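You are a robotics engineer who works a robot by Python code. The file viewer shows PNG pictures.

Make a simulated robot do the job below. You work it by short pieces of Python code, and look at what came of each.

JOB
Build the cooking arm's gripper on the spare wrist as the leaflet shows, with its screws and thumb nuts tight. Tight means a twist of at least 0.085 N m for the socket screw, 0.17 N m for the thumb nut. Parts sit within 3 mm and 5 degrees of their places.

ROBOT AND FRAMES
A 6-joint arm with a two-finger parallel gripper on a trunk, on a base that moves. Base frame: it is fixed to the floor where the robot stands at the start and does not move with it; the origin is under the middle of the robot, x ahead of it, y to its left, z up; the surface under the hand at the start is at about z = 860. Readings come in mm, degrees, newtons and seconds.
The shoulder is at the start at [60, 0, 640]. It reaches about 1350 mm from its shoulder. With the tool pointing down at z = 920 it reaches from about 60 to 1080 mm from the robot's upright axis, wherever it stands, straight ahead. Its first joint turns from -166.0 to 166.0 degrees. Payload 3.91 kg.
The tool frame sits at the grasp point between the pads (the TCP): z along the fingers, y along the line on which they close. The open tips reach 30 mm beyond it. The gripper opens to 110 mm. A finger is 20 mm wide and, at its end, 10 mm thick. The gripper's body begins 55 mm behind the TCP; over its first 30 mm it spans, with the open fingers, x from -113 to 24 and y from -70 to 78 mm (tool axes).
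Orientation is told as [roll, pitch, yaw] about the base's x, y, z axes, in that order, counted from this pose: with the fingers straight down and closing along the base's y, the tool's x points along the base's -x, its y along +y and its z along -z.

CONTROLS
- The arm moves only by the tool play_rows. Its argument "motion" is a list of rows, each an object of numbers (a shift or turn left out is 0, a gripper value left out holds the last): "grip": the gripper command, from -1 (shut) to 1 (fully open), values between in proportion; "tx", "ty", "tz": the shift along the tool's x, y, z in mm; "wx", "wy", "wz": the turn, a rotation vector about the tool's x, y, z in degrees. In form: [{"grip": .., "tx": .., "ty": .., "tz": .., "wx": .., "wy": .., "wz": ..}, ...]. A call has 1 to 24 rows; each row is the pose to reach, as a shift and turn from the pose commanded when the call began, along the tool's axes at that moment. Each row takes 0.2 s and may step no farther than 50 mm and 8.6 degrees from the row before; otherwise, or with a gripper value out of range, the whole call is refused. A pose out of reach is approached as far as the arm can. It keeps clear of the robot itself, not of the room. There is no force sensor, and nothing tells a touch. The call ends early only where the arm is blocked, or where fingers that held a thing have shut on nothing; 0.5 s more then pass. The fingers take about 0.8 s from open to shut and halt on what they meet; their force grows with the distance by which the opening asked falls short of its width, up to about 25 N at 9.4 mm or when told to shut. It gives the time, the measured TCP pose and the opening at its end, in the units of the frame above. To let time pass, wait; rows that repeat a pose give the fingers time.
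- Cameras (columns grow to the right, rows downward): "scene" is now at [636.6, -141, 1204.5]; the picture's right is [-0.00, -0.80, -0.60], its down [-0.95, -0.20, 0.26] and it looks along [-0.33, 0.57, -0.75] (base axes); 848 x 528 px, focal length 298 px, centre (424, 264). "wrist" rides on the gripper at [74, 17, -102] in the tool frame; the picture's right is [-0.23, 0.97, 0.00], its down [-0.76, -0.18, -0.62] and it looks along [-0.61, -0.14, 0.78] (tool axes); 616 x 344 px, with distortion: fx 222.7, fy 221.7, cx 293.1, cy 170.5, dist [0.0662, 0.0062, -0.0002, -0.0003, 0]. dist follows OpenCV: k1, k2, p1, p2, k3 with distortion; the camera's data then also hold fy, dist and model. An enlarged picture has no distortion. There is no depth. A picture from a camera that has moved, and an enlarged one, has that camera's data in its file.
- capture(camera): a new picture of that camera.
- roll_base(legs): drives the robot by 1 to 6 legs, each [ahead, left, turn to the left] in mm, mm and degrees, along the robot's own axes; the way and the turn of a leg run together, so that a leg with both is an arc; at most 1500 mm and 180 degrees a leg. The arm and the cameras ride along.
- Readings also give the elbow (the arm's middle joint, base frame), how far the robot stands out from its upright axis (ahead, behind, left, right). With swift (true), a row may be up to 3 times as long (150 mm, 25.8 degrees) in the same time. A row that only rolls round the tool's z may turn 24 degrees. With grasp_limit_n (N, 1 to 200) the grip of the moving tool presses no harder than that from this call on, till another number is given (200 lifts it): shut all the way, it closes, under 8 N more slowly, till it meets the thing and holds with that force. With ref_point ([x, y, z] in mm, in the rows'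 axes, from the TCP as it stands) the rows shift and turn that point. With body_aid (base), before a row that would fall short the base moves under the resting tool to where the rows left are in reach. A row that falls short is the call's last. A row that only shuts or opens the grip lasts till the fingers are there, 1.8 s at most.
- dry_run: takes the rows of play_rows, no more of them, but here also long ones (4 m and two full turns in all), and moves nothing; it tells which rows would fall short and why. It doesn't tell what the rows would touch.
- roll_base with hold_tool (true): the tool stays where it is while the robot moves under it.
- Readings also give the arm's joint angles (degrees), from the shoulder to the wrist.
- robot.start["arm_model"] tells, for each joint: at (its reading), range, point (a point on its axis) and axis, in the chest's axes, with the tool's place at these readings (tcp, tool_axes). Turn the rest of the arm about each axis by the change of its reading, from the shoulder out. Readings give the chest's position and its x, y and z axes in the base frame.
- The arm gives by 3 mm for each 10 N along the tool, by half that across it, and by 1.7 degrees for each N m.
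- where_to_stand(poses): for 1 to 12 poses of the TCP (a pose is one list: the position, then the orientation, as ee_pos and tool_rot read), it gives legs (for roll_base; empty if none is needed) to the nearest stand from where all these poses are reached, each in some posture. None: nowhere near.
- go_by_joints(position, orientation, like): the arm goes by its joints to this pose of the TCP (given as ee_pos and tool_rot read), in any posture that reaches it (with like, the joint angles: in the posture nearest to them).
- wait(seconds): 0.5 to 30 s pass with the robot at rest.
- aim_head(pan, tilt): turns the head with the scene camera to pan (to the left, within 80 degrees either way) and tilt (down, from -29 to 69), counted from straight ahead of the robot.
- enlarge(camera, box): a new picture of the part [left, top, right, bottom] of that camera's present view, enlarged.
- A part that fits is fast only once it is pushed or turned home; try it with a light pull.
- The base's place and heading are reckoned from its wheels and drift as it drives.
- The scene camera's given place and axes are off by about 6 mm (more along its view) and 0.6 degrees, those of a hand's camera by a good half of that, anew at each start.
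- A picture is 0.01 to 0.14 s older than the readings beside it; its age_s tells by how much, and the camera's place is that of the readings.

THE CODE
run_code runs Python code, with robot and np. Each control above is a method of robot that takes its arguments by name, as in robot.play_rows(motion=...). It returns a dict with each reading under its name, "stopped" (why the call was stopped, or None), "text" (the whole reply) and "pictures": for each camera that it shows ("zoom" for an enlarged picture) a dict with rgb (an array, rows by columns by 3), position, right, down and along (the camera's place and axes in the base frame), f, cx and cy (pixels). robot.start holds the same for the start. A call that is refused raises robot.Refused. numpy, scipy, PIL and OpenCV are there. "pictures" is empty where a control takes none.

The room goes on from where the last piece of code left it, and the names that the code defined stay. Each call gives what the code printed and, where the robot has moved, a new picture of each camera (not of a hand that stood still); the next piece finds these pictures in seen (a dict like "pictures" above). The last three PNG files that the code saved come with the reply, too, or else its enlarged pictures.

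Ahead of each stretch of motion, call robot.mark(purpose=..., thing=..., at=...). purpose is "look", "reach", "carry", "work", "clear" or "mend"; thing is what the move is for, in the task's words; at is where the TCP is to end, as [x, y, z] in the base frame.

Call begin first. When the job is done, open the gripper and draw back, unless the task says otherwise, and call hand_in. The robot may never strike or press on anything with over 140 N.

Request:
begin()

```text
The code runs in /workdir/runs/start0.
t: 0.0
ee_pos: [558.4, -200.7, 1154.7]
tool_rot: [0.0, 0.0, 0.0]
grip_width: 109.9
joint angles: [21.9, -4.5, 0.0, 86.0, 0.0, 98.3, -21.9]
elbow: [61.3, 2.6, 1233.4]
robot x, y, heading: [3.4, -1.9, -0.2]
stands out: [676.0, 305.0, 305.0, 305.0]
chest position: [61.1, -0.2, 640.0]
chest axes: [[1.0, 0.0, -0.0025], [0.0, 1.0, 0.0006], [0.0025, -0.0006, 1.0]]
head pan, tilt: [37.1, 19.0]
at 0 s; pictures: scene, wrist
```

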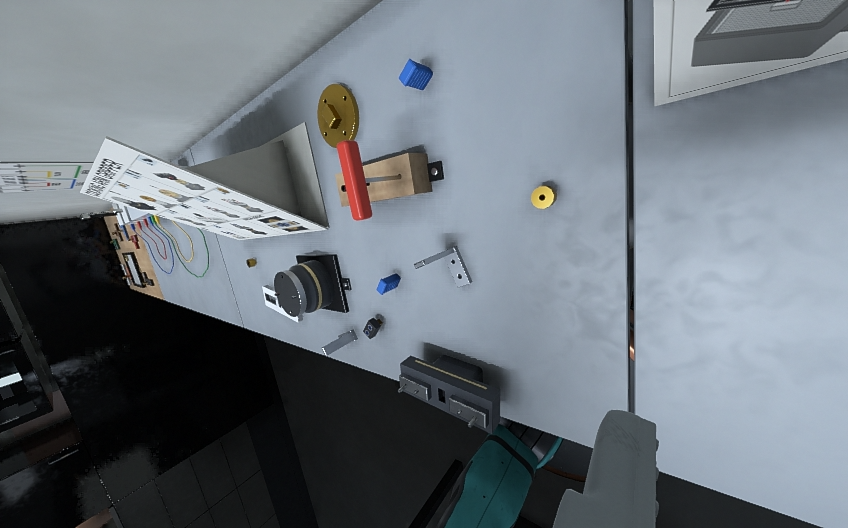

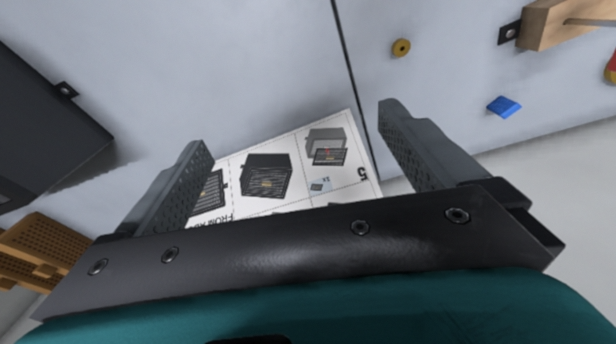

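```python
print(robot.start.keys())
for k,v in robot.start.items():
    if k not in('pictures',): print(k,v)
for k,p in robot.start['pictures'].items():
    print(k,{a:b for a,b in p.items() if a!='rgb'})
r=robot.enlarge(camera="scene",box=[70,110,340,260])
print(r.keys()); print({a:b for a,b in r['pictures']['zoom'].items() if a!='rgb'}, r['pictures']['zoom']['rgb'].shape)
```

```text
dict_keys(['stopped', 'text', 't', 'ee_pos', 'tool_rot', 'grip_width', 'joint angles', 'elbow', 'robot x, y, heading', 'stands out', 'chest position', 'chest axes', 'head pan, tilt', 'pictures', 'arm_model'])
stopped None
text t: 0.0
ee_pos: [558.4, -200.7, 1154.7]
tool_rot: [0.0, 0.0, 0.0]
grip_width: 109.9
joint angles: [21.9, -4.5, 0.0, 86.0, 0.0, 98.3, -21.9]
elbow: [61.3, 2.6, 1233.4]
robot x, y, heading: [3.4, -1.9, -0.2]
stands out: [676.0, 305.0, 305.0, 305.0]
chest position: [61.1, -0.2, 640.0]
chest axes: [[1.0, 0.0, -0.0025], [0.0, 1.0, 0.0006], [0.0025, -0.0006, 1.0]]
head pan, tilt: [37.1, 19.0]
t 0.0
ee_pos [558.4, -200.7, 1154.7]
tool_rot [0.0, 0.0, 0.0]
grip_width 109.9
joint angles [21.9, -4.5, 0.0, 86.0, 0.0, 98.3, -21.9]
elbow [61.3, 2.6, 1233.4]
robot x, y, heading [3.4, -1.9, -0.2]
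stands out [676.0, 305.0, 305.0, 305.0]
chest position [61.1, -0.2, 640.0]
chest axes [[1.0, 0.0, -0.0025], [0.0, 1.0, 0.0006], [0.0025, -0.0006, 1.0]]
head pan, tilt [37.1, 19.0]
arm_model {'at': [21.94, -4.46, 0.0, 86.05, 0.02, 98.3, -21.94], 'range': [[-164.0, 164.0], [-84.0, 118.0], [0.0, 0.0], [2.0, 147.0], [-164.0, 164.0], [-115.0, 115.0], [-172.0, 172.0]], 'point': [[-1.2, 0.3, -149.3], [-1.6, 0.4, 0.7], [-14.8, 5.7, 177.9], [-3.0, 0.7, 595.3], [151.2, -61.4, 667.0], [492.5, -198.9, 722.4], [492.8, -199.0, 652.4]], 'axis': [[0.0025, -0.0006, -1.0], [0.3736, 0.9276, 0.0004], [0.0, 0.0, 0.0], [0.3736, 0.9276, 0.0004], [0.9172, -0.3695, 0.1488], [0.3736, 0.9276, 0.0007], [0.0044, -0.0011, -1.0]], 'slides': [False, False, False, False, False, False, False], 'tcp': [493.4, -199.1, 517.4], 'tool_axes': [[-1.0, -0.0001, -0.0044], [-0.0001, 1.0, -0.0011], [0.0044, -0.0011, -1.0]]}
scene {'position': array([ 636.6, -141. , 1204.5]), 'right': array([-2.000e-04, -7.977e-01, -6.031e-01]), 'down': array([-0.9452, -0.1967,  0.2605]), 'along': array([-0.3264,  0.5701, -0.7539]), 'f': 297.9, 'cx': 424.0, 'cy': 264.0, 'age_s': 0.033}
wrist {'position': array([ 484.4, -183.2, 1254.5]), 'right': array([ 0.2272,  0.9739, -0.0018]), 'down': array([ 0.7623, -0.1767,  0.6227]), 'along': array([ 0.6061, -0.1428, -0.7825]), 'f': 222.7, 'cx': 293.1, 'cy': 170.5, 'fy': 221.7, 'dist': array([ 0.0662,  0.0062, -0.0002, -0.0003,  0.    ]), 'model': 'radial', 'age_s': 0.03}
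dict_keys(['stopped', 'text', '3.14 times; it has an f, cx and cy of its own', 'pictures'])
{'position': array([ 636.6, -141. , 1204.5]), 'right': array([-2.000e-04, -7.977e-01, -6.031e-01]), 'down': array([-0.9452, -0.1967,  0.2605]), 'along': array([-0.3264,  0.5701, -0.7539]), 'f': 935.7, 'cx': 1111.8, 'cy': 512.1, 'age_s': 0.033} (528, 848, 3)
at 0 s; pictures: 002_zoom.png
```

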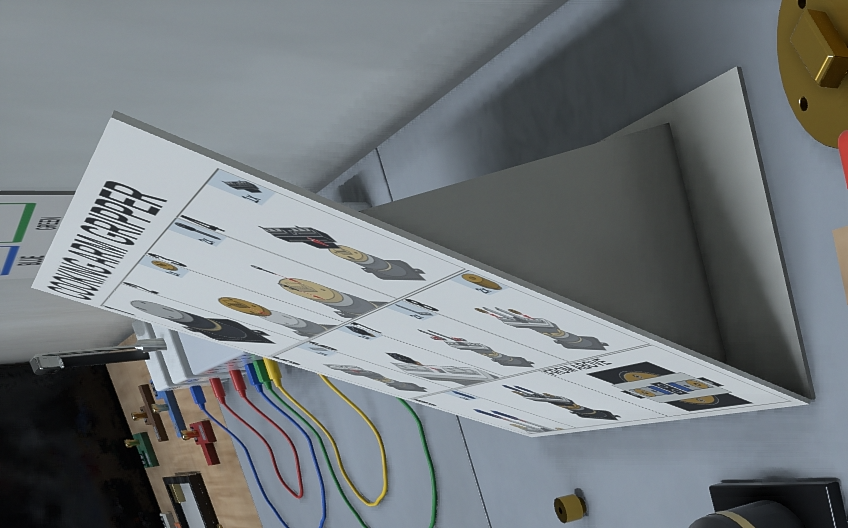

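```python
import cv2, numpy as np
from PIL import Image
np.set_printoptions(precision=2,suppress=True,linewidth=150)
def save(name,a): Image.fromarray(np.ascontiguousarray(a).astype(np.uint8)).save(name)
def ray(p,u,v):
    if 'dist' in p and p.get('dist') is not None:
        K=np.array([[p['f'],0,p['cx']],[0,p.get('fy',p['f']),p['cy']],[0,0,1.]])
        x,y=cv2.undistortPoints(np.array([[[u,v]]],float),K,np.array(p['dist'],float))[0,0]
    else:
        x=(u-p['cx'])/p['f']; y=(v-p['cy'])/p.get('fy',p['f'])
    d=np.array(p['right'])*x+np.array(p['down'])*y+np.array(p['along'])
    return np.array(p['position'],float),d/np.linalg.norm(d)
def onz(p,u,v,z):
    o,d=ray(p,u,v); return o+d*(z-o[2])/d[2]
def proj(p,P):
    P=np.asarray(P,float); q=P-np.array(p['position'])
    z=q@np.array(p['along']); x=q@np.array(p['right'])/z; y=q@np.array(p['down'])/z
    if 'dist' in p and p.get('dist') is not None:
        k1,k2,p1,p2,k3=p['dist']; r2=x*x+y*y; s=1+k1*r2+k2*r2*r2+k3*r2**3
        x,y=x*s+2*p1*x*y+p2*(r2+2*x*x), y*s+p1*(r2+2*y*y)+2*p2*x*y
    return np.stack([p['cx']+p['f']*x,p['cy']+p.get('fy',p['f'])*y],-1)
def zoom(cam,box): return robot.enlarge(camera=cam,box=[float(b) for b in box])['pictures']['zoom']
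def mosaic(cam,box,S=6,W=848,H=528):
    base=robot.capture(camera=cam)['pictures'][cam]
    l,t,r,b=box
    out=np.zeros((int((b-t)*S),int((r-l)*S),3),np.uint8)
    F=base['f']*S; cx=(base['cx']-l)*S; cy=(base['cy']-t)*S
    tw,th=W//S,H//S
    y=t
    while y<b:
        x=l
        while x<r:
            x0=min(x,W-tw);y0=min(y,H-th)
            z=zoom(cam,[x0,y0,x0+tw,y0+th])
            s=F/z['f']
            M=np.array([[s,0,cx-s*z['cx']],[0,s,cy-s*z['cy']]])
            w=cv2.warpAffine(z['rgb'],M,out.shape[1::-1],flags=cv2.INTER_LINEAR)
            m=cv2.warpAffine(np.full(z['rgb'].shape[:2],255,np.uint8),M,out.shape[1::-1])==255
            out[m]=w[m]
            x+=tw-2
        y+=th-2
    p={k:base[k] for k in('position','right','down','along')}; p.update(f=F,cx=cx,cy=cy,rgb=out)
    return p
S0=robot.start['pictures']['scene']
ML=mosaic('scene',[70,120,345,250])
def z2m(u,v): return [(u-1111.8)/935.7*ML['f']+ML['cx'],(v-512.1)/935.7*ML['f']+ML['cy']]
src=np.float32([z2m(32,288),z2m(112,117),z2m(808,404),z2m(530,436)])
dst=np.float32([[0,0],[1100,0],[1100,1400],[0,1400]])
Hh=cv2.getPerspectiveTransform(src,dst)
save('leaf.png',cv2.warpPerspective(ML['rgb'],Hh,(1100,1400),flags=cv2.INTER_CUBIC))
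```

```text
at 0 s; pictures: leaf.png
```

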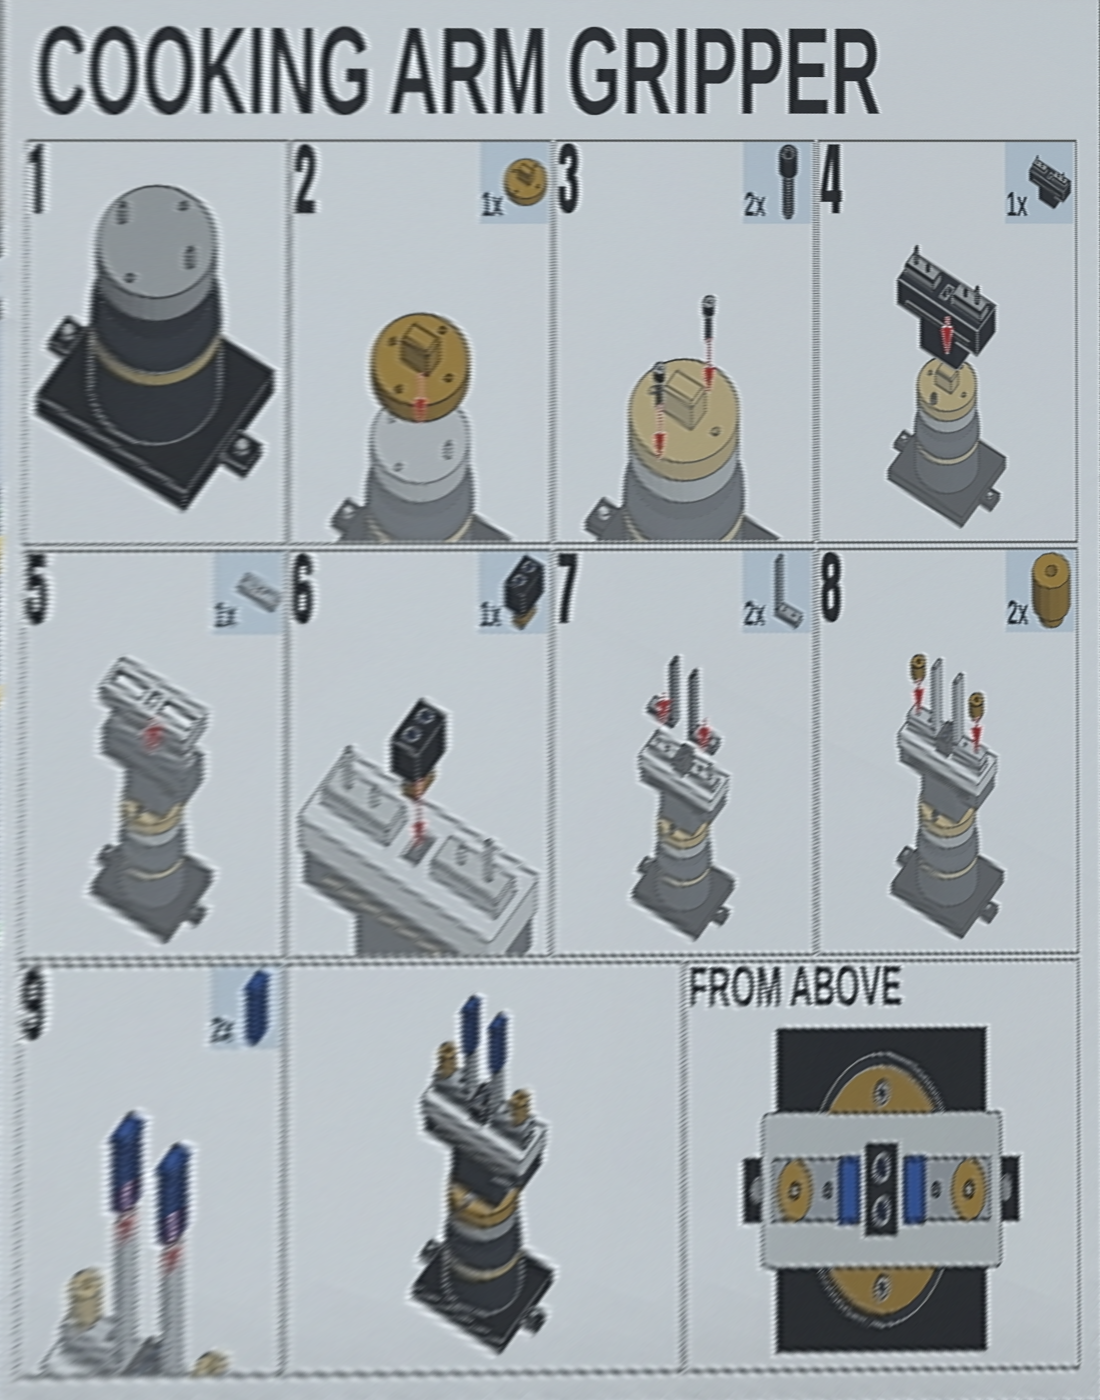

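```python
dst=np.float32([[0,0],[2000,0],[2000,1400],[0,1400]])
Hh=cv2.getPerspectiveTransform(src,dst)
LEAF=cv2.warpPerspective(ML['rgb'],Hh,(2000,1400),flags=cv2.INTER_CUBIC)
M0=mosaic('scene',[230,40,580,450])
a=M0['rgb']
save('a.png',a[1200:2000,0:1100]);save('b.png',a[50:1150,450:1400]);save('c.png',a[1150:2450,800:1750])
```

```text
at 0 s; pictures: a.png, b.png, c.png
```

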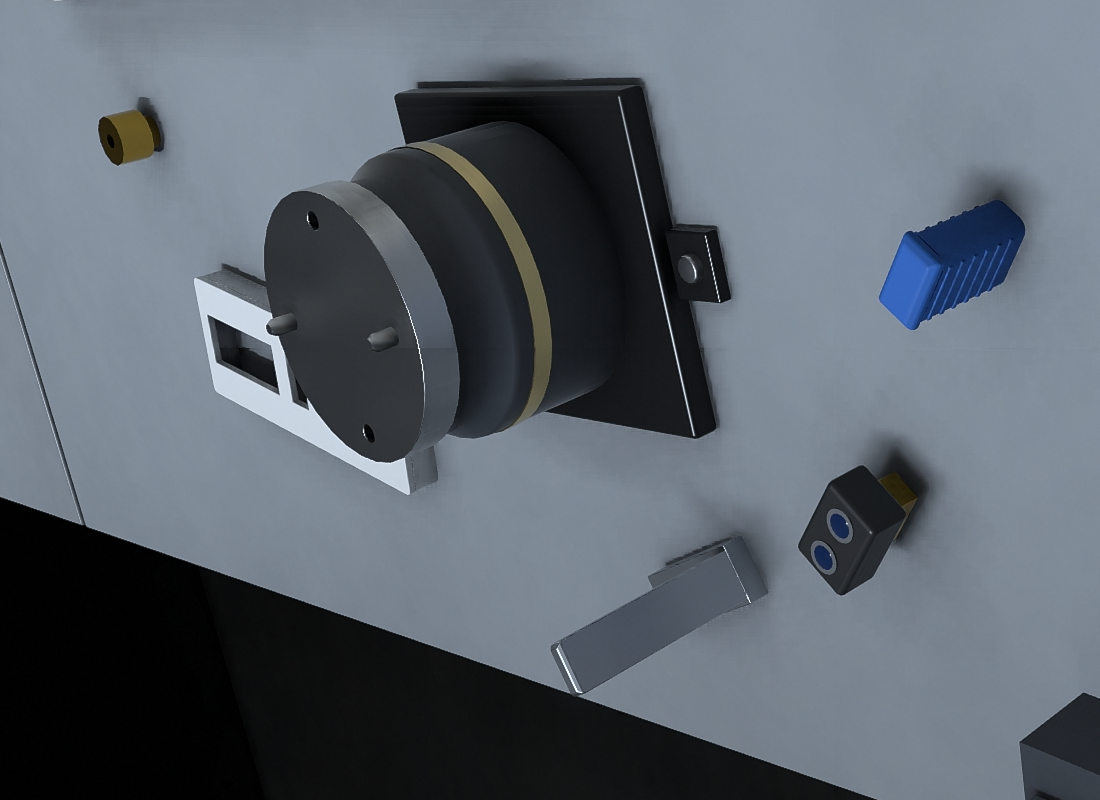

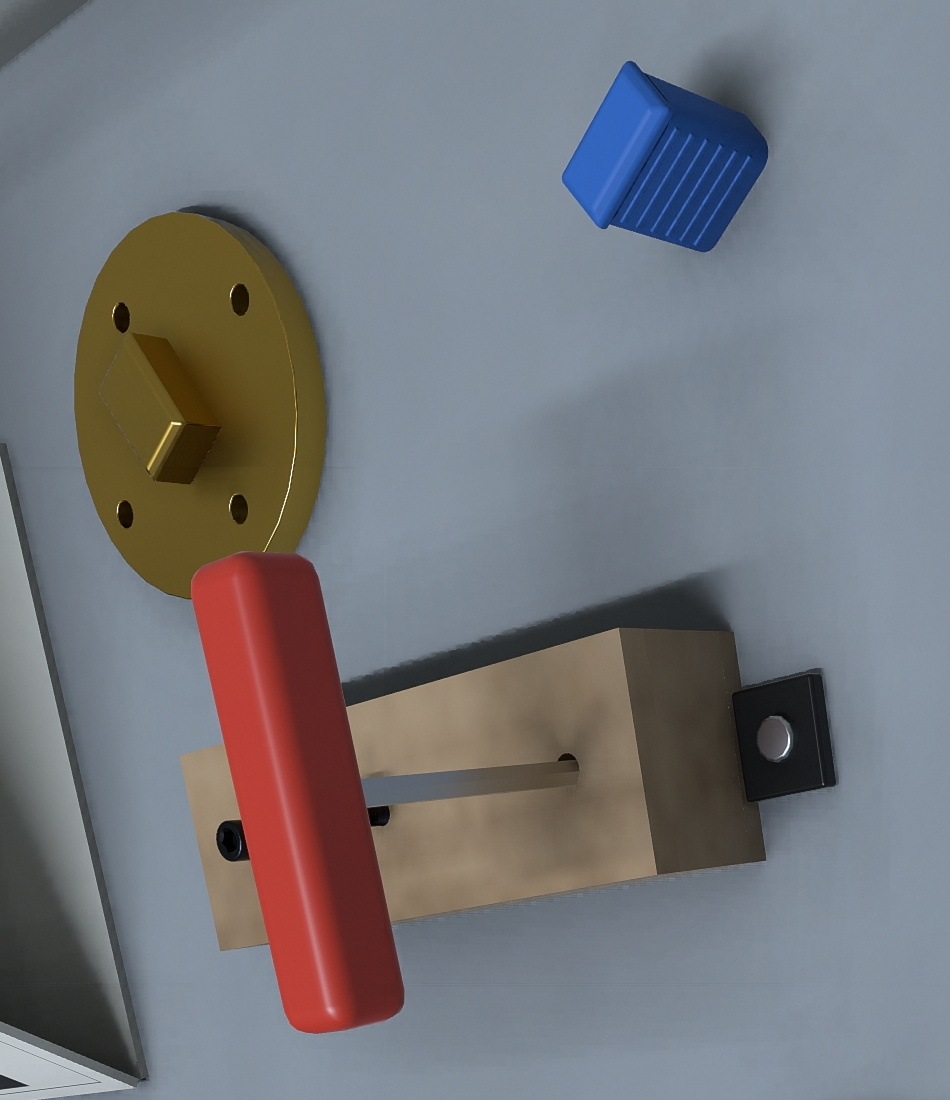

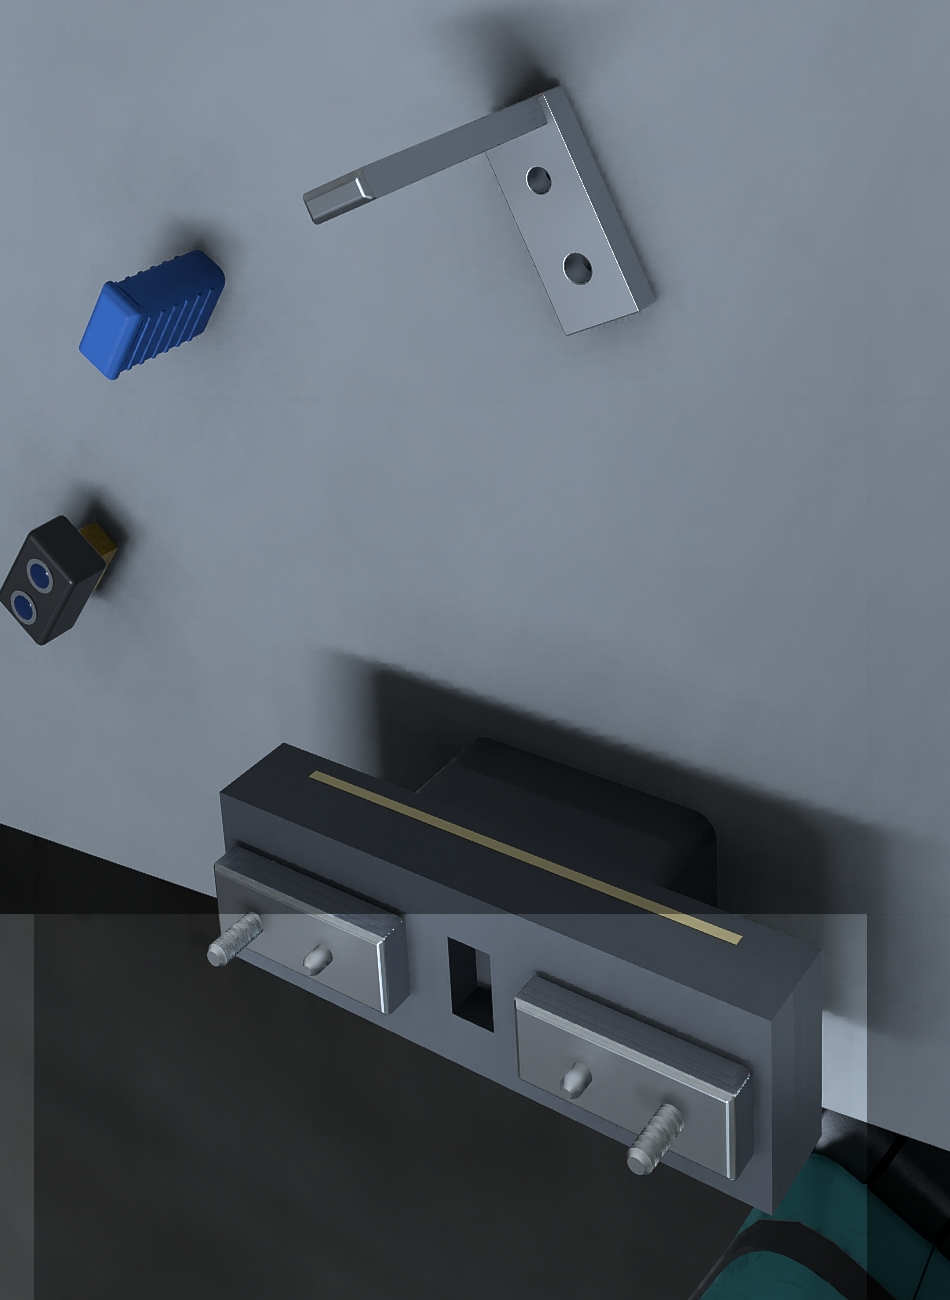

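```python
def ortho(p,z,xr,yr,s=2):
    xs=np.arange(xr[1],xr[0],-1/s); ys=np.arange(yr[1],yr[0],-1/s)
    X,Y=np.meshgrid(xs,ys,indexing='ij')
    uv=proj(p,np.stack([X,Y,np.full_like(X,z)],-1)).astype(np.float32)
    return cv2.remap(p['rgb'],uv[...,0],uv[...,1],cv2.INTER_CUBIC)
def grid(im,xr,yr,s,step=50,col=(255,255,0)):
    im=im.copy(); o=im.copy()
    for x in np.arange(np.ceil(xr[0]/step)*step,xr[1],step):
        v=int(round((xr[1]-x)*s)); cv2.line(o,(0,v),(im.shape[1],v),col,1); cv2.putText(im,'%g'%x,(2,v-2),0,0.45,col,1);cv2.putText(o,'%g'%x,(2,v-2),0,0.45,col,1)
    for y in np.arange(np.ceil(yr[0]/step)*step,yr[1],step):
        u=int(round((yr[1]-y)*s)); cv2.line(o,(u,0),(u,im.shape[0]),col,1); cv2.putText(im,'%g'%y,(u+2,12),0,0.45,col,1);cv2.putText(o,'%g'%y,(u+2,12),0,0.45,col,1)
    return cv2.addWeighted(im,.7,o,.3,0)
xr,yr=(200,900),(-200,700)
save('a.png',grid(ortho(S0,860,xr,yr,1.5),xr,yr,1.5))
save('b.png',LEAF[130:960,:]); save('c.png',LEAF[950:,:])
for n,(u,v) in dict(nut1=(545,197),nut2=(254,262),pad1=(422,72),pad2=(394,280),sensor=(379,325),f1=(460,268),f2=(350,336),flange=(342,114),wrist=(322,283),body=(455,365),block=(400,178)).items(): print(n,onz(S0,u,v,860))
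```

```text
nut1 [599.49 -46.41 860.  ]
nut2 [368.74 718.52 860.  ]
pad1 [742.75 122.6  860.  ]
pad2 [445.3  183.56 860.  ]
sensor [342.71 226.6  860.  ]
f1 [494.7   56.11 860.  ]
f2 [283.4  317.83 860.  ]
flange [708.27 284.78 860.  ]
wrist [385.67 398.15 860.  ]
body [330.63  57.85 860.  ]
block [612.98 164.06 860.  ]
at 0 s; pictures: a.png, b.png, c.png
```

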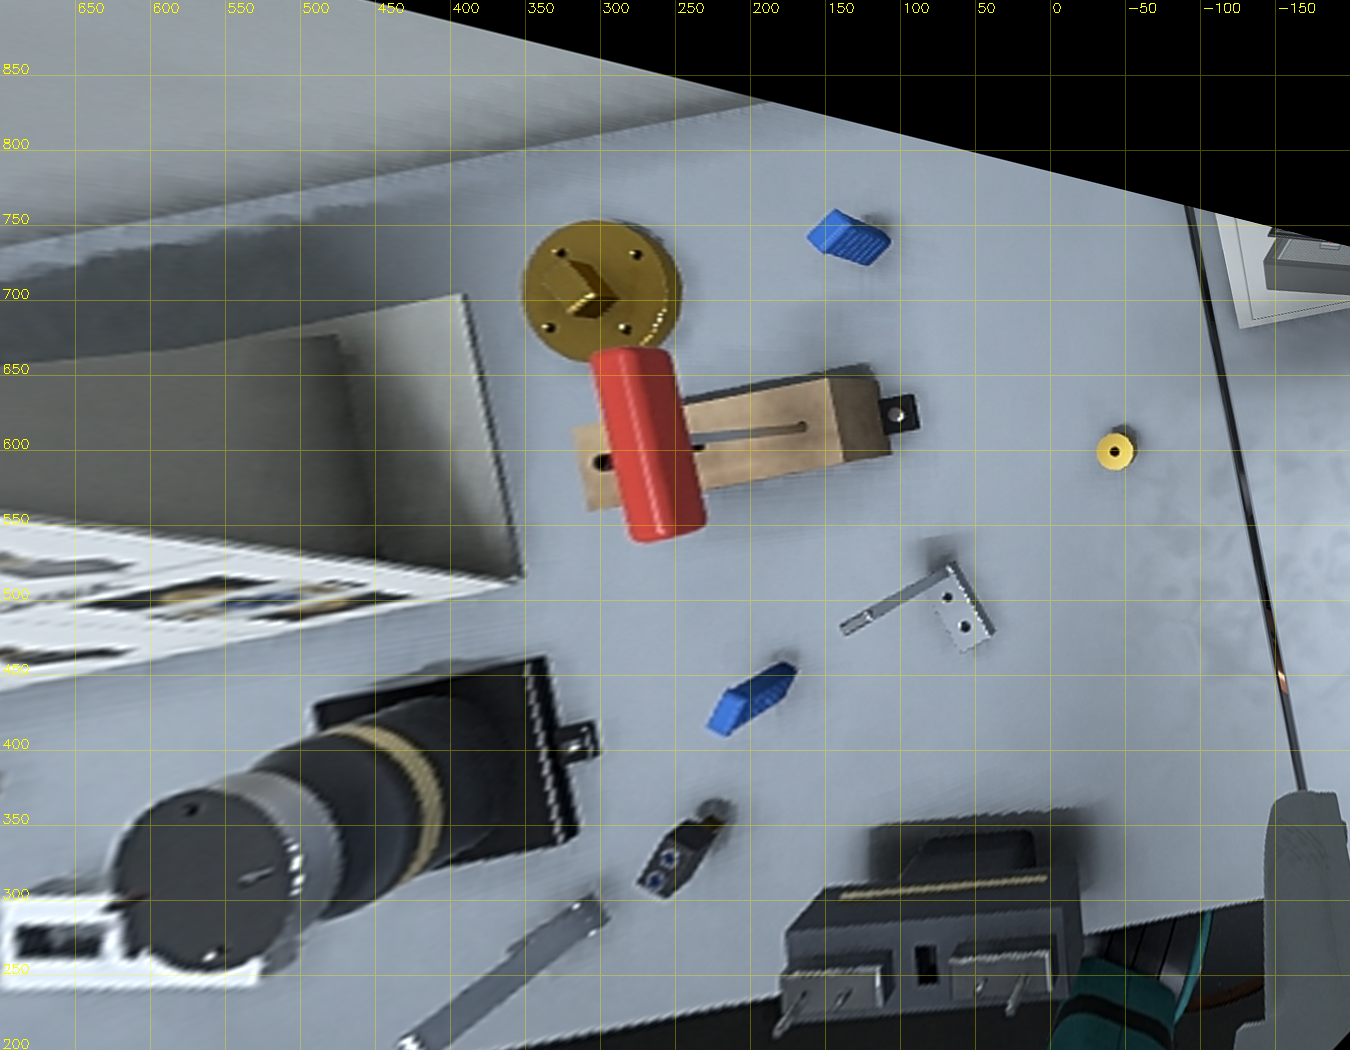

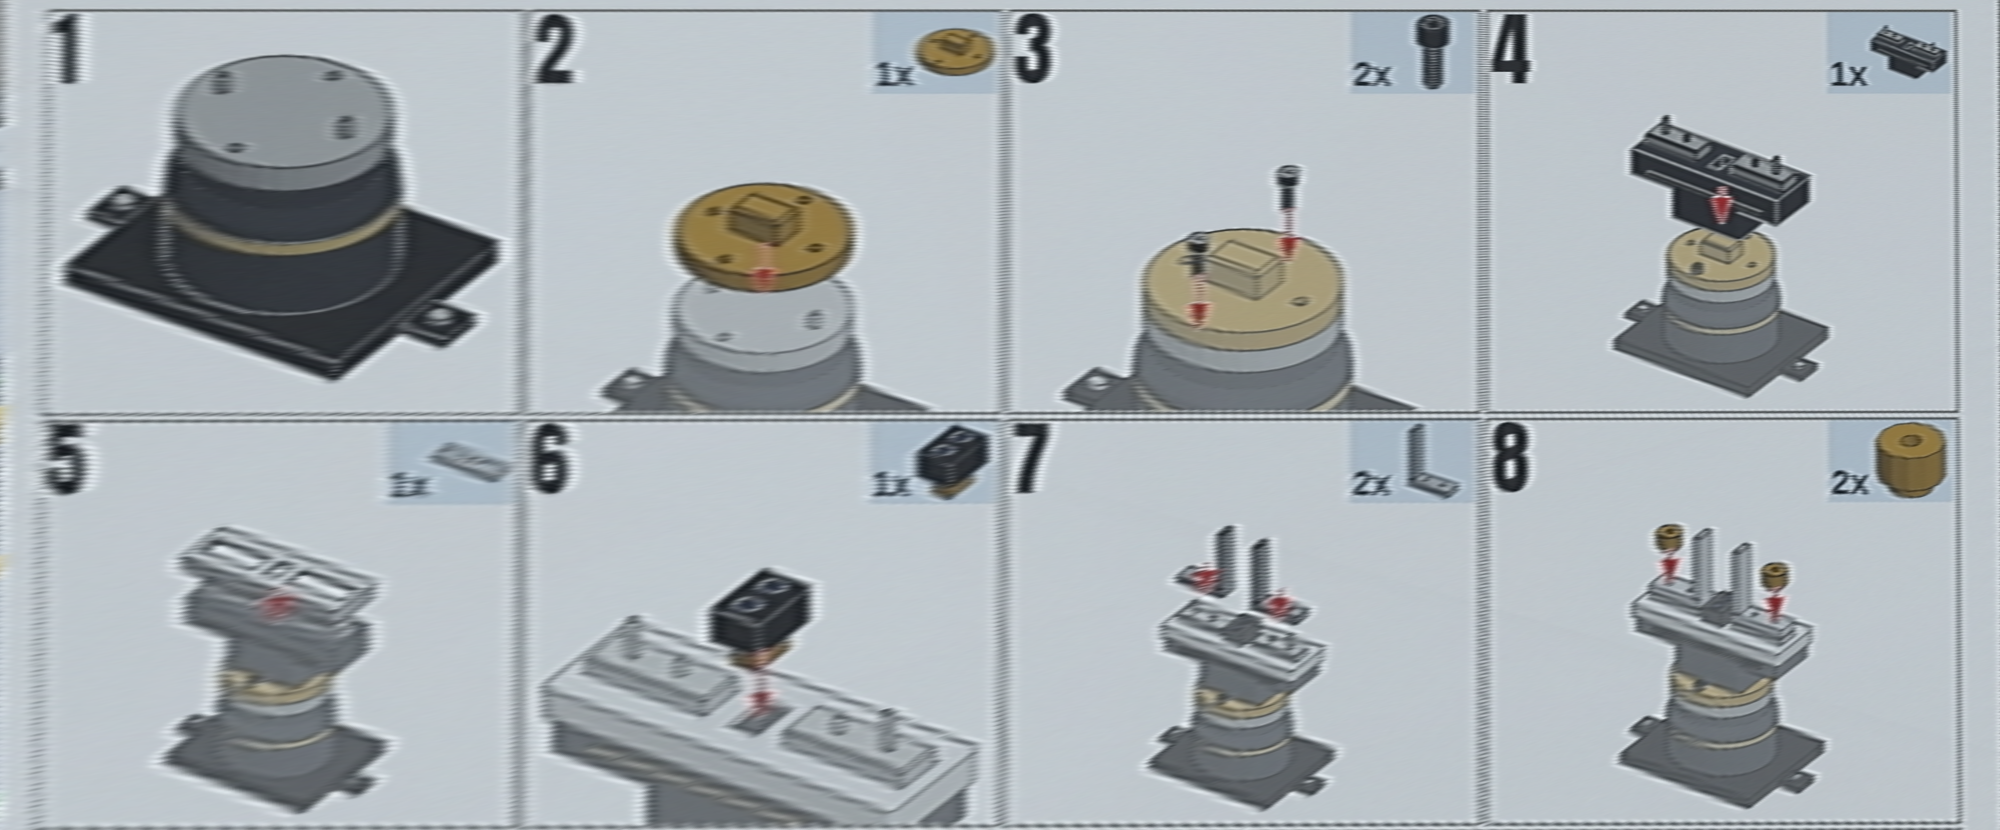

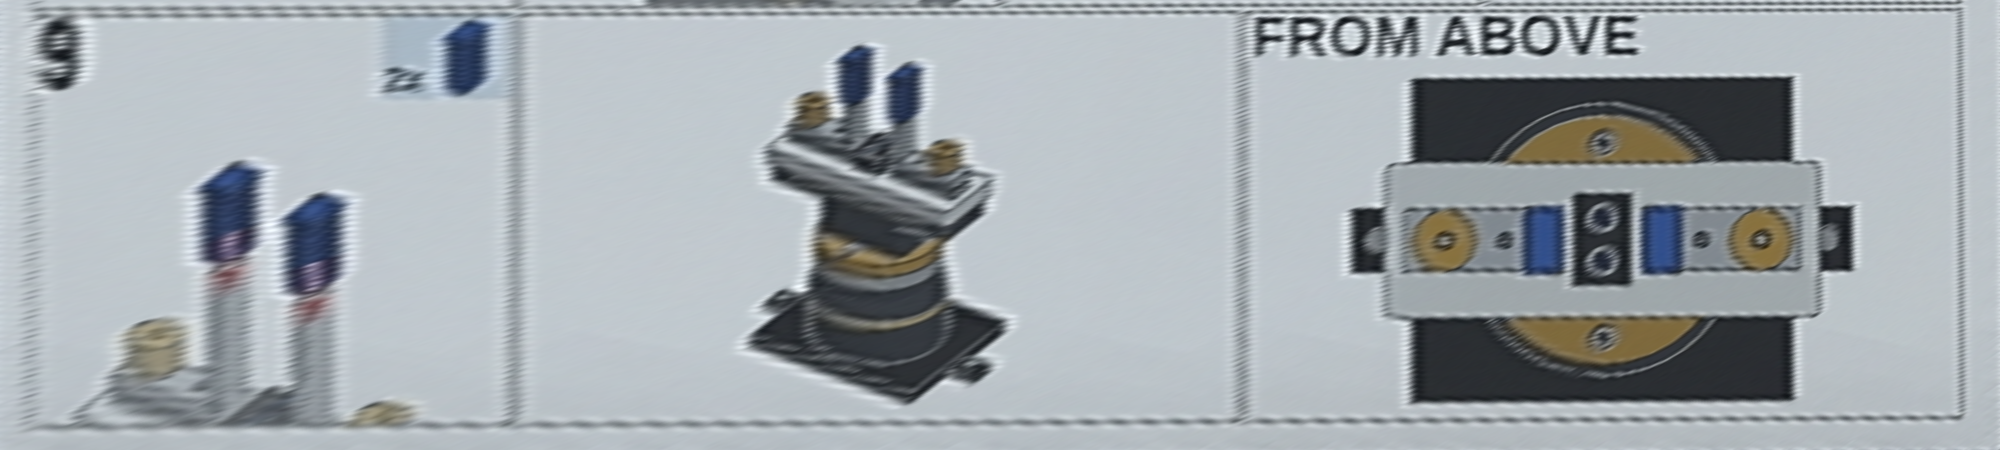

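```python
z=zoom('wrist',[0,0,616,344]); print({a:b for a,b in z.items() if a!='rgb'},z['rgb'].shape)
z1=zoom('wrist',[100,120,260,250]); print({a:b for a,b in z1.items() if a!='rgb'},z1['rgb'].shape)
z2=zoom('wrist',[360,85,520,215]); print({a:b for a,b in z2.items() if a!='rgb'})
z3=zoom('scene',[540,400,700,528])
save('a.png',np.vstack([z['rgb'],z1['rgb'],z2['rgb']])); save('b.png',z3['rgb'])
def hgt(p,b,t,z0=860):
    B=onz(p,*b,z0); o,d=ray(p,*t); s=((B-o)[:2]@d[:2])/(d[:2]@d[:2]); return B,o+s*d
A=lambda u,v:(u,v+1200); Bm=lambda u,v:(u+450,v+50); C=lambda u,v:(u+800,v+1150)
print('boss',[onz(M0,*Bm(*q),886) for q in [(131,335),(181,422),(152,478),(98,392)]])
print('fl holes',[onz(M0,*Bm(*q),870) for q in [(121,317),(240,299),(238,509),(125,514)]])
print(hgt(M0,Bm(220,427),Bm(181,422),870))
for zz in (930,940,950):
  print('wr',[onz(M0,*A(*q),zz) for q in [(312,220),(369,433),(391,337),(291,321)]])
print('plate',[onz(M0,*A(*q),870) for q in [(395,95),(620,92),(695,437)]],hgt(M0,A(717,428),A(695,437)))
print('leaf',onz(ML,*src[2],860),onz(ML,*src[3],860))
```

```text
{'position': array([ 484.4, -183.2, 1254.5]), 'right': array([ 0.23,  0.97, -0.  ]), 'down': array([ 0.76, -0.18,  0.62]), 'along': array([ 0.61, -0.14, -0.78]), 'f': 232.1, 'cx': 303.9, 'cy': 171.7, 'age_s': 0.03} (346, 616, 3)
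{'position': array([ 484.4, -183.2, 1254.5]), 'right': array([ 0.23,  0.97, -0.  ]), 'down': array([ 0.76, -0.18,  0.62]), 'along': array([ 0.61, -0.14, -0.78]), 'f': 595.9, 'cx': 597.9, 'cy': 134.9, 'age_s': 0.03} (346, 616, 3)
{'position': array([ 484.4, -183.2, 1254.5]), 'right': array([ 0.23,  0.97, -0.  ]), 'down': array([ 0.76, -0.18,  0.62]), 'along': array([ 0.61, -0.14, -0.78]), 'f': 598.8, 'cx': -66.9, 'cy': 227.1, 'age_s': 0.03}
boss [array([719.22, 286.66, 886.  ]), array([697.83, 269.62, 886.  ]), array([685.63, 283.57, 886.  ]), array([707.42, 302.91, 886.  ])]
fl holes [array([728.04, 311.73, 870.  ]), array([727.05, 262.38, 870.  ]), array([678.56, 269.7 , 870.  ]), array([679.68, 318.51, 870.  ])]
(array([698.54, 274.32, 870.  ]), array([698.53, 274.32, 882.35]))
wr [array([415.66, 426.86, 930.  ]), array([340.06, 411.73, 930.  ]), array([383.69, 386.71, 930.  ]), array([370.73, 454.32, 930.  ])]
wr [array([423.71, 406.17, 940.  ]), array([350.87, 391.6 , 940.  ]), array([392.91, 367.49, 940.  ]), array([380.42, 432.63, 940.  ])]
wr [array([431.76, 385.49, 950.  ]), array([361.67, 371.46, 950.  ]), array([402.12, 348.27, 950.  ]), array([390.1 , 410.95, 950.  ])]
plate [array([436.26, 471.68, 870.  ]), array([463.63, 332.81, 870.  ]), array([345.45, 310.99, 870.  ])] (array([344.33, 311.85, 860.  ]), array([344.73, 312.11, 869.17]))
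leaf [509.42 357.91 860.  ] [421.85 790.74 860.  ]
at 0 s; pictures: a.png, b.png
```

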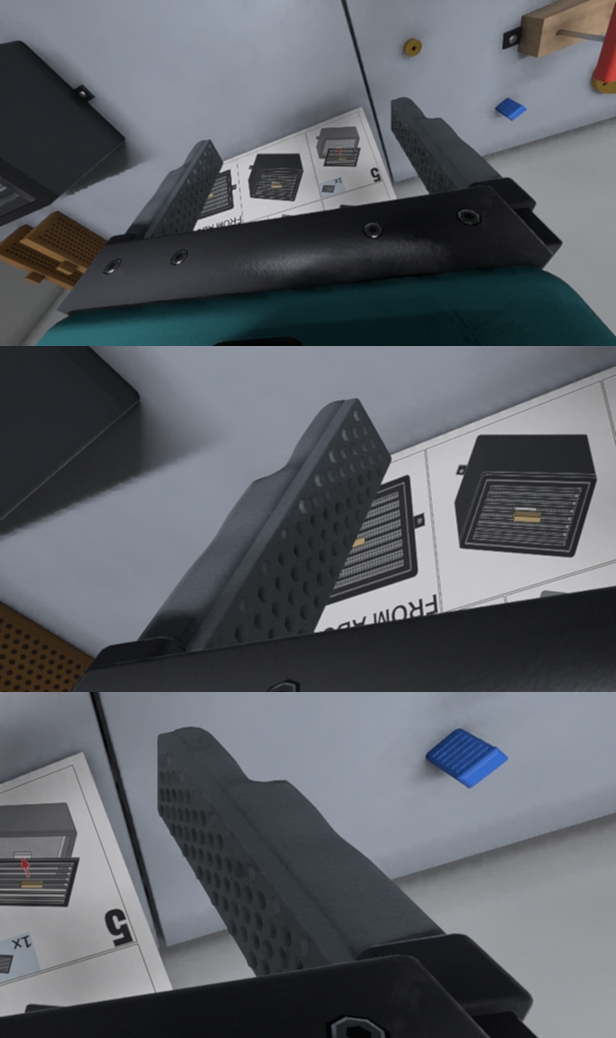

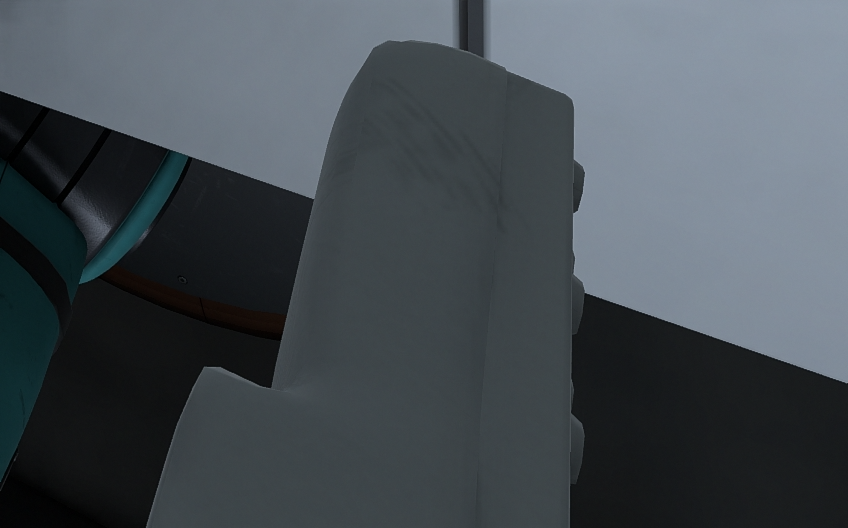

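```python
def onplane(p,u,v,P0,n):
    o,d=ray(p,u,v); n=np.array(n,float); return o+d*((np.array(P0)-o)@n)/(d@n)
for q in [(573,97),(507,70),(378,45),(275,388),(205,367),(147,527),(570,527),(585,180)]: print(q,onplane(z3,*q,[568.4,0,0],[1,0,0]))
b0,b1=hgt(M0,Bm(765,860),Bm(657,875)); print('block',b0,b1)
zt=b1[2]
print([onz(M0,*Bm(*q),zt) for q in [(619,628),(657,875),(220,950),(180,757)]])
print('key',hgt(M0,Bm(568,768),Bm(265,795),zt))
print('screw near',onz(M0,*Bm(382,814),zt))
B=onz(ML,*src[2],860);B2=onz(ML,*src[3],860); n=(B2-B)/np.linalg.norm(B2-B)
print('leaf top',onplane(ML,*src[1],B,n),onplane(ML,*src[0],B2,n))
print('f1',hgt(M0,C(563,87),C(544,96)),hgt(M0,C(563,87),C(318,200)))
print('f2',hgt(M0,A(768,595),A(578,694)))
print('pad1',hgt(M0,Bm(712,252),Bm(600,222)))
print('wall',onz(S0,380,0,860),onz(S0,190,147,860))
print(robot.dry_run(motion=[dict(tx=40,ty=320,tz=95)]))
```

```text
(573, 97) [ 568.4  -153.84 1115.69]
(507, 70) [ 568.4  -150.21 1115.65]
(378, 45) [ 568.4  -142.88 1118.49]
(275, 388) [ 568.4  -141.64 1147.92]
(205, 367) [ 568.4  -138.45 1149.  ]
(147, 527) [ 568.4  -138.01 1158.53]
(570, 527) [ 568.4  -154.11 1146.36]
(585, 180) [ 568.4  -154.53 1122.9 ]
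block [596.59 104.71 860.  ] [596.46 104.69 899.81]
[array([646.2 , 114.16, 899.81]), array([596.46, 104.69, 899.81]), array([567.55, 255.03, 899.81]), array([616.8 , 264.42, 899.81])]
key (array([617.79, 129.31, 899.81]), array([616.15, 129.19, 983.5 ]))
screw near [605.55 189.06 899.81]
leaf top [ 662.26  388.84 1127.26] [ 574.13  821.55 1129.19]
f1 (array([525.49,  62.03, 860.  ]), array([525.28,  61.91, 868.47])) (array([525.49,  62.03, 860.  ]), array([523.73,  61.05, 951.93]))
f2 (array([285.7 , 292.12, 860.  ]), array([288.28, 294.18, 935.85]))
pad1 (array([722.1 , 119.98, 860.  ]), array([721.59, 120.14, 896.45]))
wall [833.25 190.64 860.  ] [ 677.12 1006.45  860.  ]
{'stopped': None, 'text': 'every row is in reach', 'every row is in reach': '', 'pictures': {}}
at 0 s; pictures: scene, wrist
```

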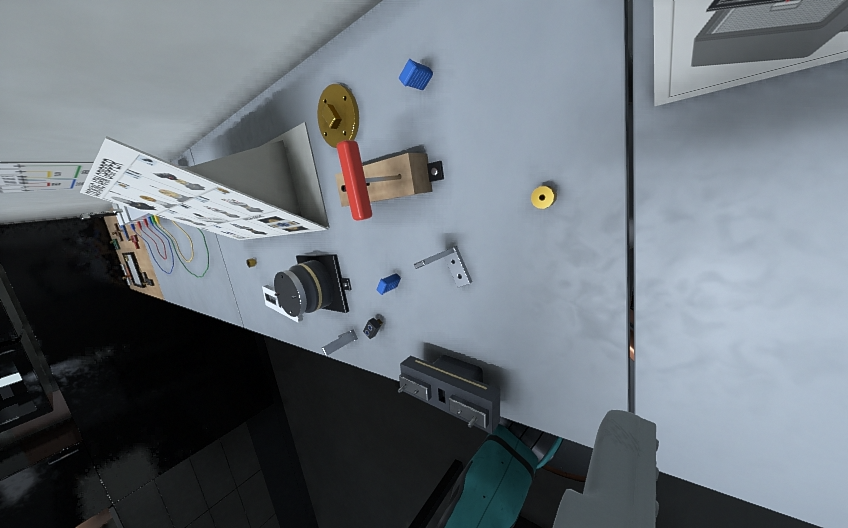

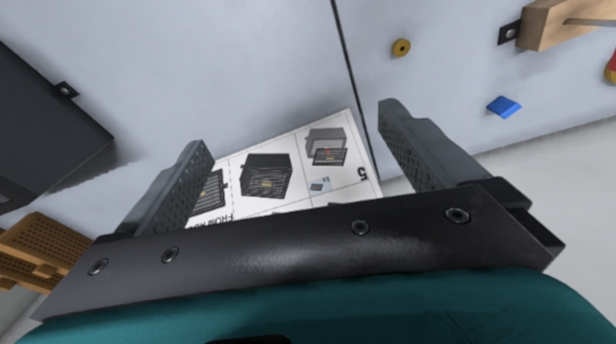

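```python
from scipy.spatial.transform import Rotation as Rot, Slerp
from scipy.optimize import least_squares
from scipy.interpolate import PchipInterpolator
R0=np.diag([-1.,1,-1])
def Rof(rpy): return Rot.from_euler('xyz',rpy,degrees=True).as_matrix()@R0
def rpyof(R): return Rot.from_matrix(R@R0).as_euler('xyz',degrees=True)
def Rz(a): return Rot.from_euler('z',a,degrees=True).as_matrix()
class St: pass
st=St(); st.p=np.array(robot.start['ee_pos'],float); st.rpy=np.zeros(3); st.g=1.0; st.last=robot.start
def gw(w): return float(np.clip(w/55-1,-1,1))
def mkrows(poses):
    Rc=Rof(st.rpy); rows=[]
    for p,rpy,g in poses:
        t=Rc.T@(np.array(p)-st.p); w=Rot.from_matrix(Rc.T@Rof(rpy)).as_rotvec(degrees=True)
        r={k:float(round(x,5)) for k,x in zip(('tx','ty','tz','wx','wy','wz'),list(t)+list(w)) if abs(x)>1e-6}
        if g is not None: r['grip']=float(g)
        if not r: r={'tx':0.0}
        rows.append(r)
    return rows
def show(r): 
    print('t',r['t'],'pos',r['ee_pos'],'rot',r['tool_rot'],'w',r['grip_width'],'j6',r['joint angles'][-1],'| cmd',st.p,st.rpy,'d',np.array(r['ee_pos'])-st.p,'STOP:'+str(r['stopped']) if r['stopped'] else '')
def play(poses,quiet=False,**kw):
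    for i in range(0,len(poses),24):
        ch=poses[i:i+24]
        r=robot.play_rows(motion=mkrows(ch),**kw)
        st.p=np.array(ch[-1][0],float); st.rpy=np.array(ch[-1][1],float); st.last=r
        if r['stopped']: print(r['text']); show(r); raise RuntimeError('stopped')
    if not quiet: show(r)
    return r
def path(wps,v=42,w=7.8,nmin=1,ease=True):
    Q=np.array([list(st.p)+list(st.rpy)]+[list(q[:3])+(list(q[3:]) if len(q)==6 else [0,0,q[3]]) for q in wps],float)
    seg=np.maximum(np.linalg.norm(np.diff(Q[:,:3],axis=0),axis=1)/v,np.linalg.norm(np.diff(Q[:,3:],axis=0),axis=1)/w)+1e-6
    if len(seg)>1: seg=np.maximum(seg,1.0)
    s=np.r_[0,np.cumsum(seg)]; f=PchipInterpolator(s,Q)
    ss=np.linspace(0,s[-1],2000); QQ=f(ss)
    d=np.maximum(np.linalg.norm(np.diff(QQ[:,:3],axis=0),axis=1)/v,np.linalg.norm(np.diff(QQ[:,3:],axis=0),axis=1)/w)
    if len(seg)>1: d=np.maximum(d,0.8*np.diff(ss))
    L=np.r_[0,np.cumsum(d+1e-12)]
    n=nmin
    while True:
        wt=np.ones(n)
        if ease and n>=3: wt[0]=.5; wt[-1]=.4
        if ease and n>=5: wt[-2]=.8
        if wt.sum()>=L[-1]-1e-6: break
        n+=1
    return f(np.interp(np.cumsum(wt)/wt.sum()*L[-1],L,ss))
def go(*wps,grip=None,gat=0,v=42,w=7.8,nmin=1,quiet=False,**kw):
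    P=path(wps,v,w,nmin); k=int(gat*(len(P)-1))
    return play([(q[:3],q[3:],(gw(grip) if (grip is not None and i>=k) else None)) for i,q in enumerate(P)],quiet=quiet,**kw)
def grip(w,**kw): return play([(st.p,st.rpy,gw(w))],**kw)
def wmosaic(box=(40,0,600,260),S=6):
    base=robot.capture(camera='wrist')['pictures']['wrist']
    l,t,r,b=box; F=222.7*S; cx=(293.1-l)*S; cy=(170.5-t)*S
    out=np.zeros((int((b-t)*S),int((r-l)*S),3),np.uint8)
    tw,th=616/S,346/S
    for y in np.linspace(t,b-th,int(np.ceil((b-t-th)/(th*.85)))+1):
        for x in np.linspace(l,r-tw,int(np.ceil((r-l-tw)/(tw*.9)))+1):
            z=zoom('wrist',[x,y,x+tw,y+th]); s=F/z['f']
            M=np.array([[s,0,cx-s*z['cx']],[0,s,cy-s*z['cy']]])
            w=cv2.warpAffine(z['rgb'],M,out.shape[1::-1],flags=cv2.INTER_CUBIC)
            mk=np.zeros(z['rgb'].shape[:2],np.uint8); mk[2:-2,2:-2]=255
            m=cv2.warpAffine(mk,M,out.shape[1::-1])==255
            out[m]=w[m]
    p={k:base[k] for k in('position','right','down','along')}; p.update(f=F,cx=cx,cy=cy,rgb=out)
    return p
V={}
def tag(p,cam):
    p['cam']=cam; p['tp']=np.array(st.last['ee_pos'],float); p['trpy']=np.array(st.last['tool_rot'],float); p['cp']=st.p.copy(); p['crpy']=st.rpy.copy(); p['w']=st.last['grip_width']; p['read']={k:v for k,v in st.last.items() if k!='pictures'}
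    return p
def snapw(name,box=(40,0,600,260),S=6):
    V[name]=p=tag(wmosaic(box,S),'wrist'); return p
def snaps(name,box): 
    V[name]=p=tag(mosaic('scene',box),'scene'); return p
import time; t0=time.time()
V['s0']=tag(M0,'scene'); V['s0f']=tag(z3,'scene')
snapw('w0',(100,0,616,260)); print(time.time()-t0)
robot.mark(purpose='reach',thing='coupling flange',at=[703,290,900])
r=go([500,120,1070,-12],grip=60)
print(r['text'])
```

```text
16.905050039291382
t 3.2 pos [499.1, 119.8, 1069.2] rot [0.2, 0.1, -11.8] w 60.0 j6 27.1 | cmd [ 500.  120. 1070.] [  0.   0. -12.] d [-0.9 -0.2 -0.8] 
t: 3.2
ee_pos: [499.1, 119.8, 1069.2]
tool_rot: [0.2, 0.1, -11.8]
grip_width: 60.0
joint angles: [-15.2, -13.6, 0.0, 103.2, 0.2, 90.2, 27.1]
elbow: [-30.6, -23.2, 1226.3]
joints allow a turn about the tool's z of: [140.0, -200.0]
robot x, y, heading: [3.4, -1.9, -0.2]
stands out: [622.0, 305.0, 305.0, 305.0]
chest position: [60.6, 0.3, 640.1]
chest axes: [[1.0, 0.0, -0.0018], [0.0, 1.0, -0.0002], [0.0018, 0.0002, 1.0]]
head pan, tilt: [37.1, 19.0]
at 3 s; pictures: scene, wrist, 064_zoom.png, 065_zoom.png, 066_zoom.png
```

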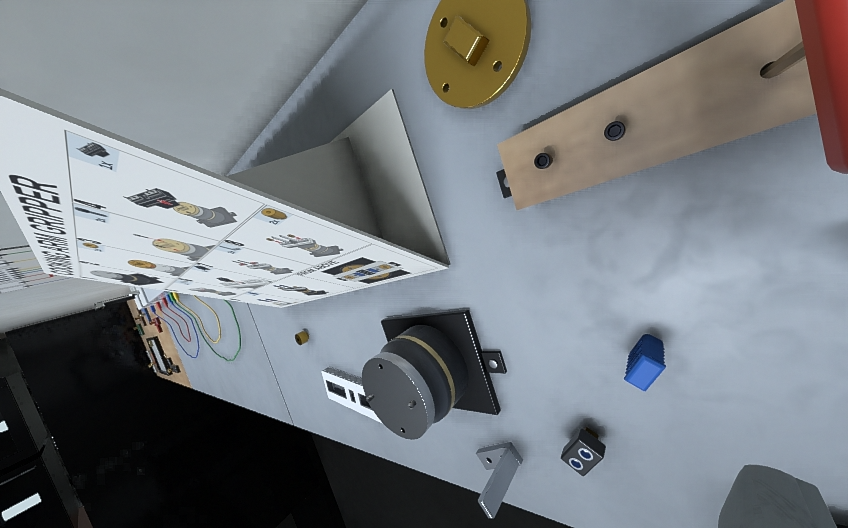

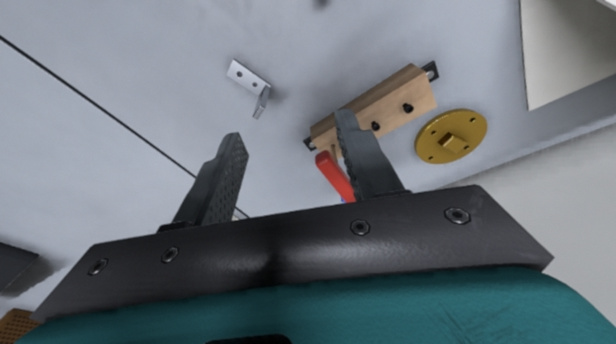

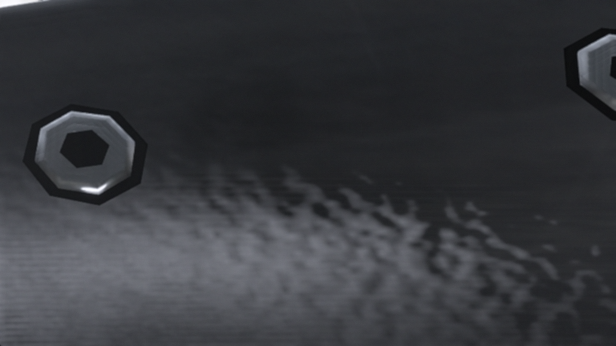

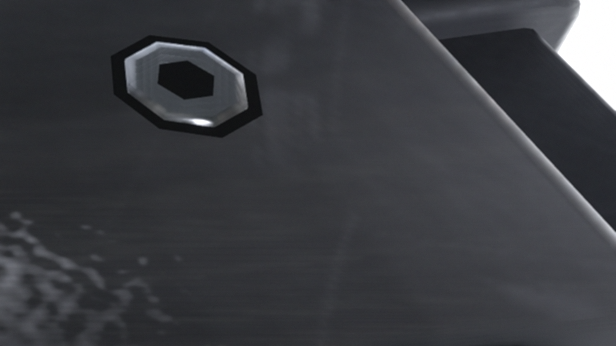

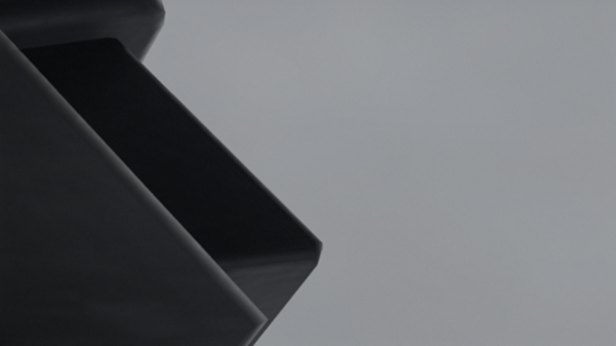

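```python
def intool(p,r):
    R=Rof(r['tool_rot']); t=np.array(r['ee_pos'])
    return R.T@(p['position']-t), R.T@np.array([p['right'],p['down'],p['along']]).T
np.set_printoptions(precision=4)
for c in('scene','wrist'):
    for p,rr in((robot.start['pictures'][c],robot.start),(seen[c],r),(r['pictures'].get(c),r)):
        if p is not None:
            a,b=intool(p,rr); print(c,p['position'],a,b.T.ravel())
np.set_printoptions(precision=2)
print(robot.capture(camera='scene')['text'])
```

```text
scene [ 636.6 -141.  1204.5] [-78.2  59.7 -49.8] [ 0.0002 -0.7977  0.6031  0.9452 -0.1967 -0.2605  0.3264  0.5701  0.7539]
scene [ 586.9  162.1 1121.3] [-77.2033  59.5428 -52.0273] [ 0.0001 -0.7983  0.6023  0.9456 -0.196  -0.2599  0.3255  0.5695  0.7548]
wrist [ 484.4 -183.2 1254.5] [ 74.   17.5 -99.8] [-0.2272  0.9739  0.0018 -0.7623 -0.1767 -0.6227 -0.6061 -0.1428  0.7825]
wrist [ 428.9  152.3 1170.4] [  75.5391   17.8103 -101.0068] [-0.2271  0.9739  0.0015 -0.7605 -0.1764 -0.6248 -0.6083 -0.1431  0.7807]
taken
at 3 s; pictures: none, as the robot has not moved
```

```python
import os; print(os.cpu_count(), cv2.__version__)
def camR(p): 
    M=np.array([p['right'],p['down'],p['along']]).T; u,_,vt=np.linalg.svd(M); return u@vt
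for P in (robot.start['pictures'],seen):
    Rw=camR(P['wrist']); print(Rw.T@(P['scene']['position']-P['wrist']['position']),Rot.from_matrix(Rw.T@camR(P['scene'])).as_rotvec(degrees=True))
t0=time.time(); snaps('s1',(0,0,848,528)); print(time.time()-t0); snapw('w1',(150,0,616,230)); print(time.time()-t0)
a=V['s1']['rgb']
save('a.png',a[1750:3168,1700:4100][::1,::1]); save('b.png',cv2.resize(a[0:1400,2400:5088],None,fx=.7,fy=.7,interpolation=cv2.INTER_AREA)); save('c.png',V['w1']['rgb'][200:1300,350:2200])
```

```text
2 4.12.0
[ 75.76  77.43 125.34] [ 57.57 -84.49 140.67]
[ 75.41  78.2  125.18] [ 57.5  -84.65 140.67]
38.50892949104309
51.234097957611084
at 3 s; pictures: b.png, c.png
```

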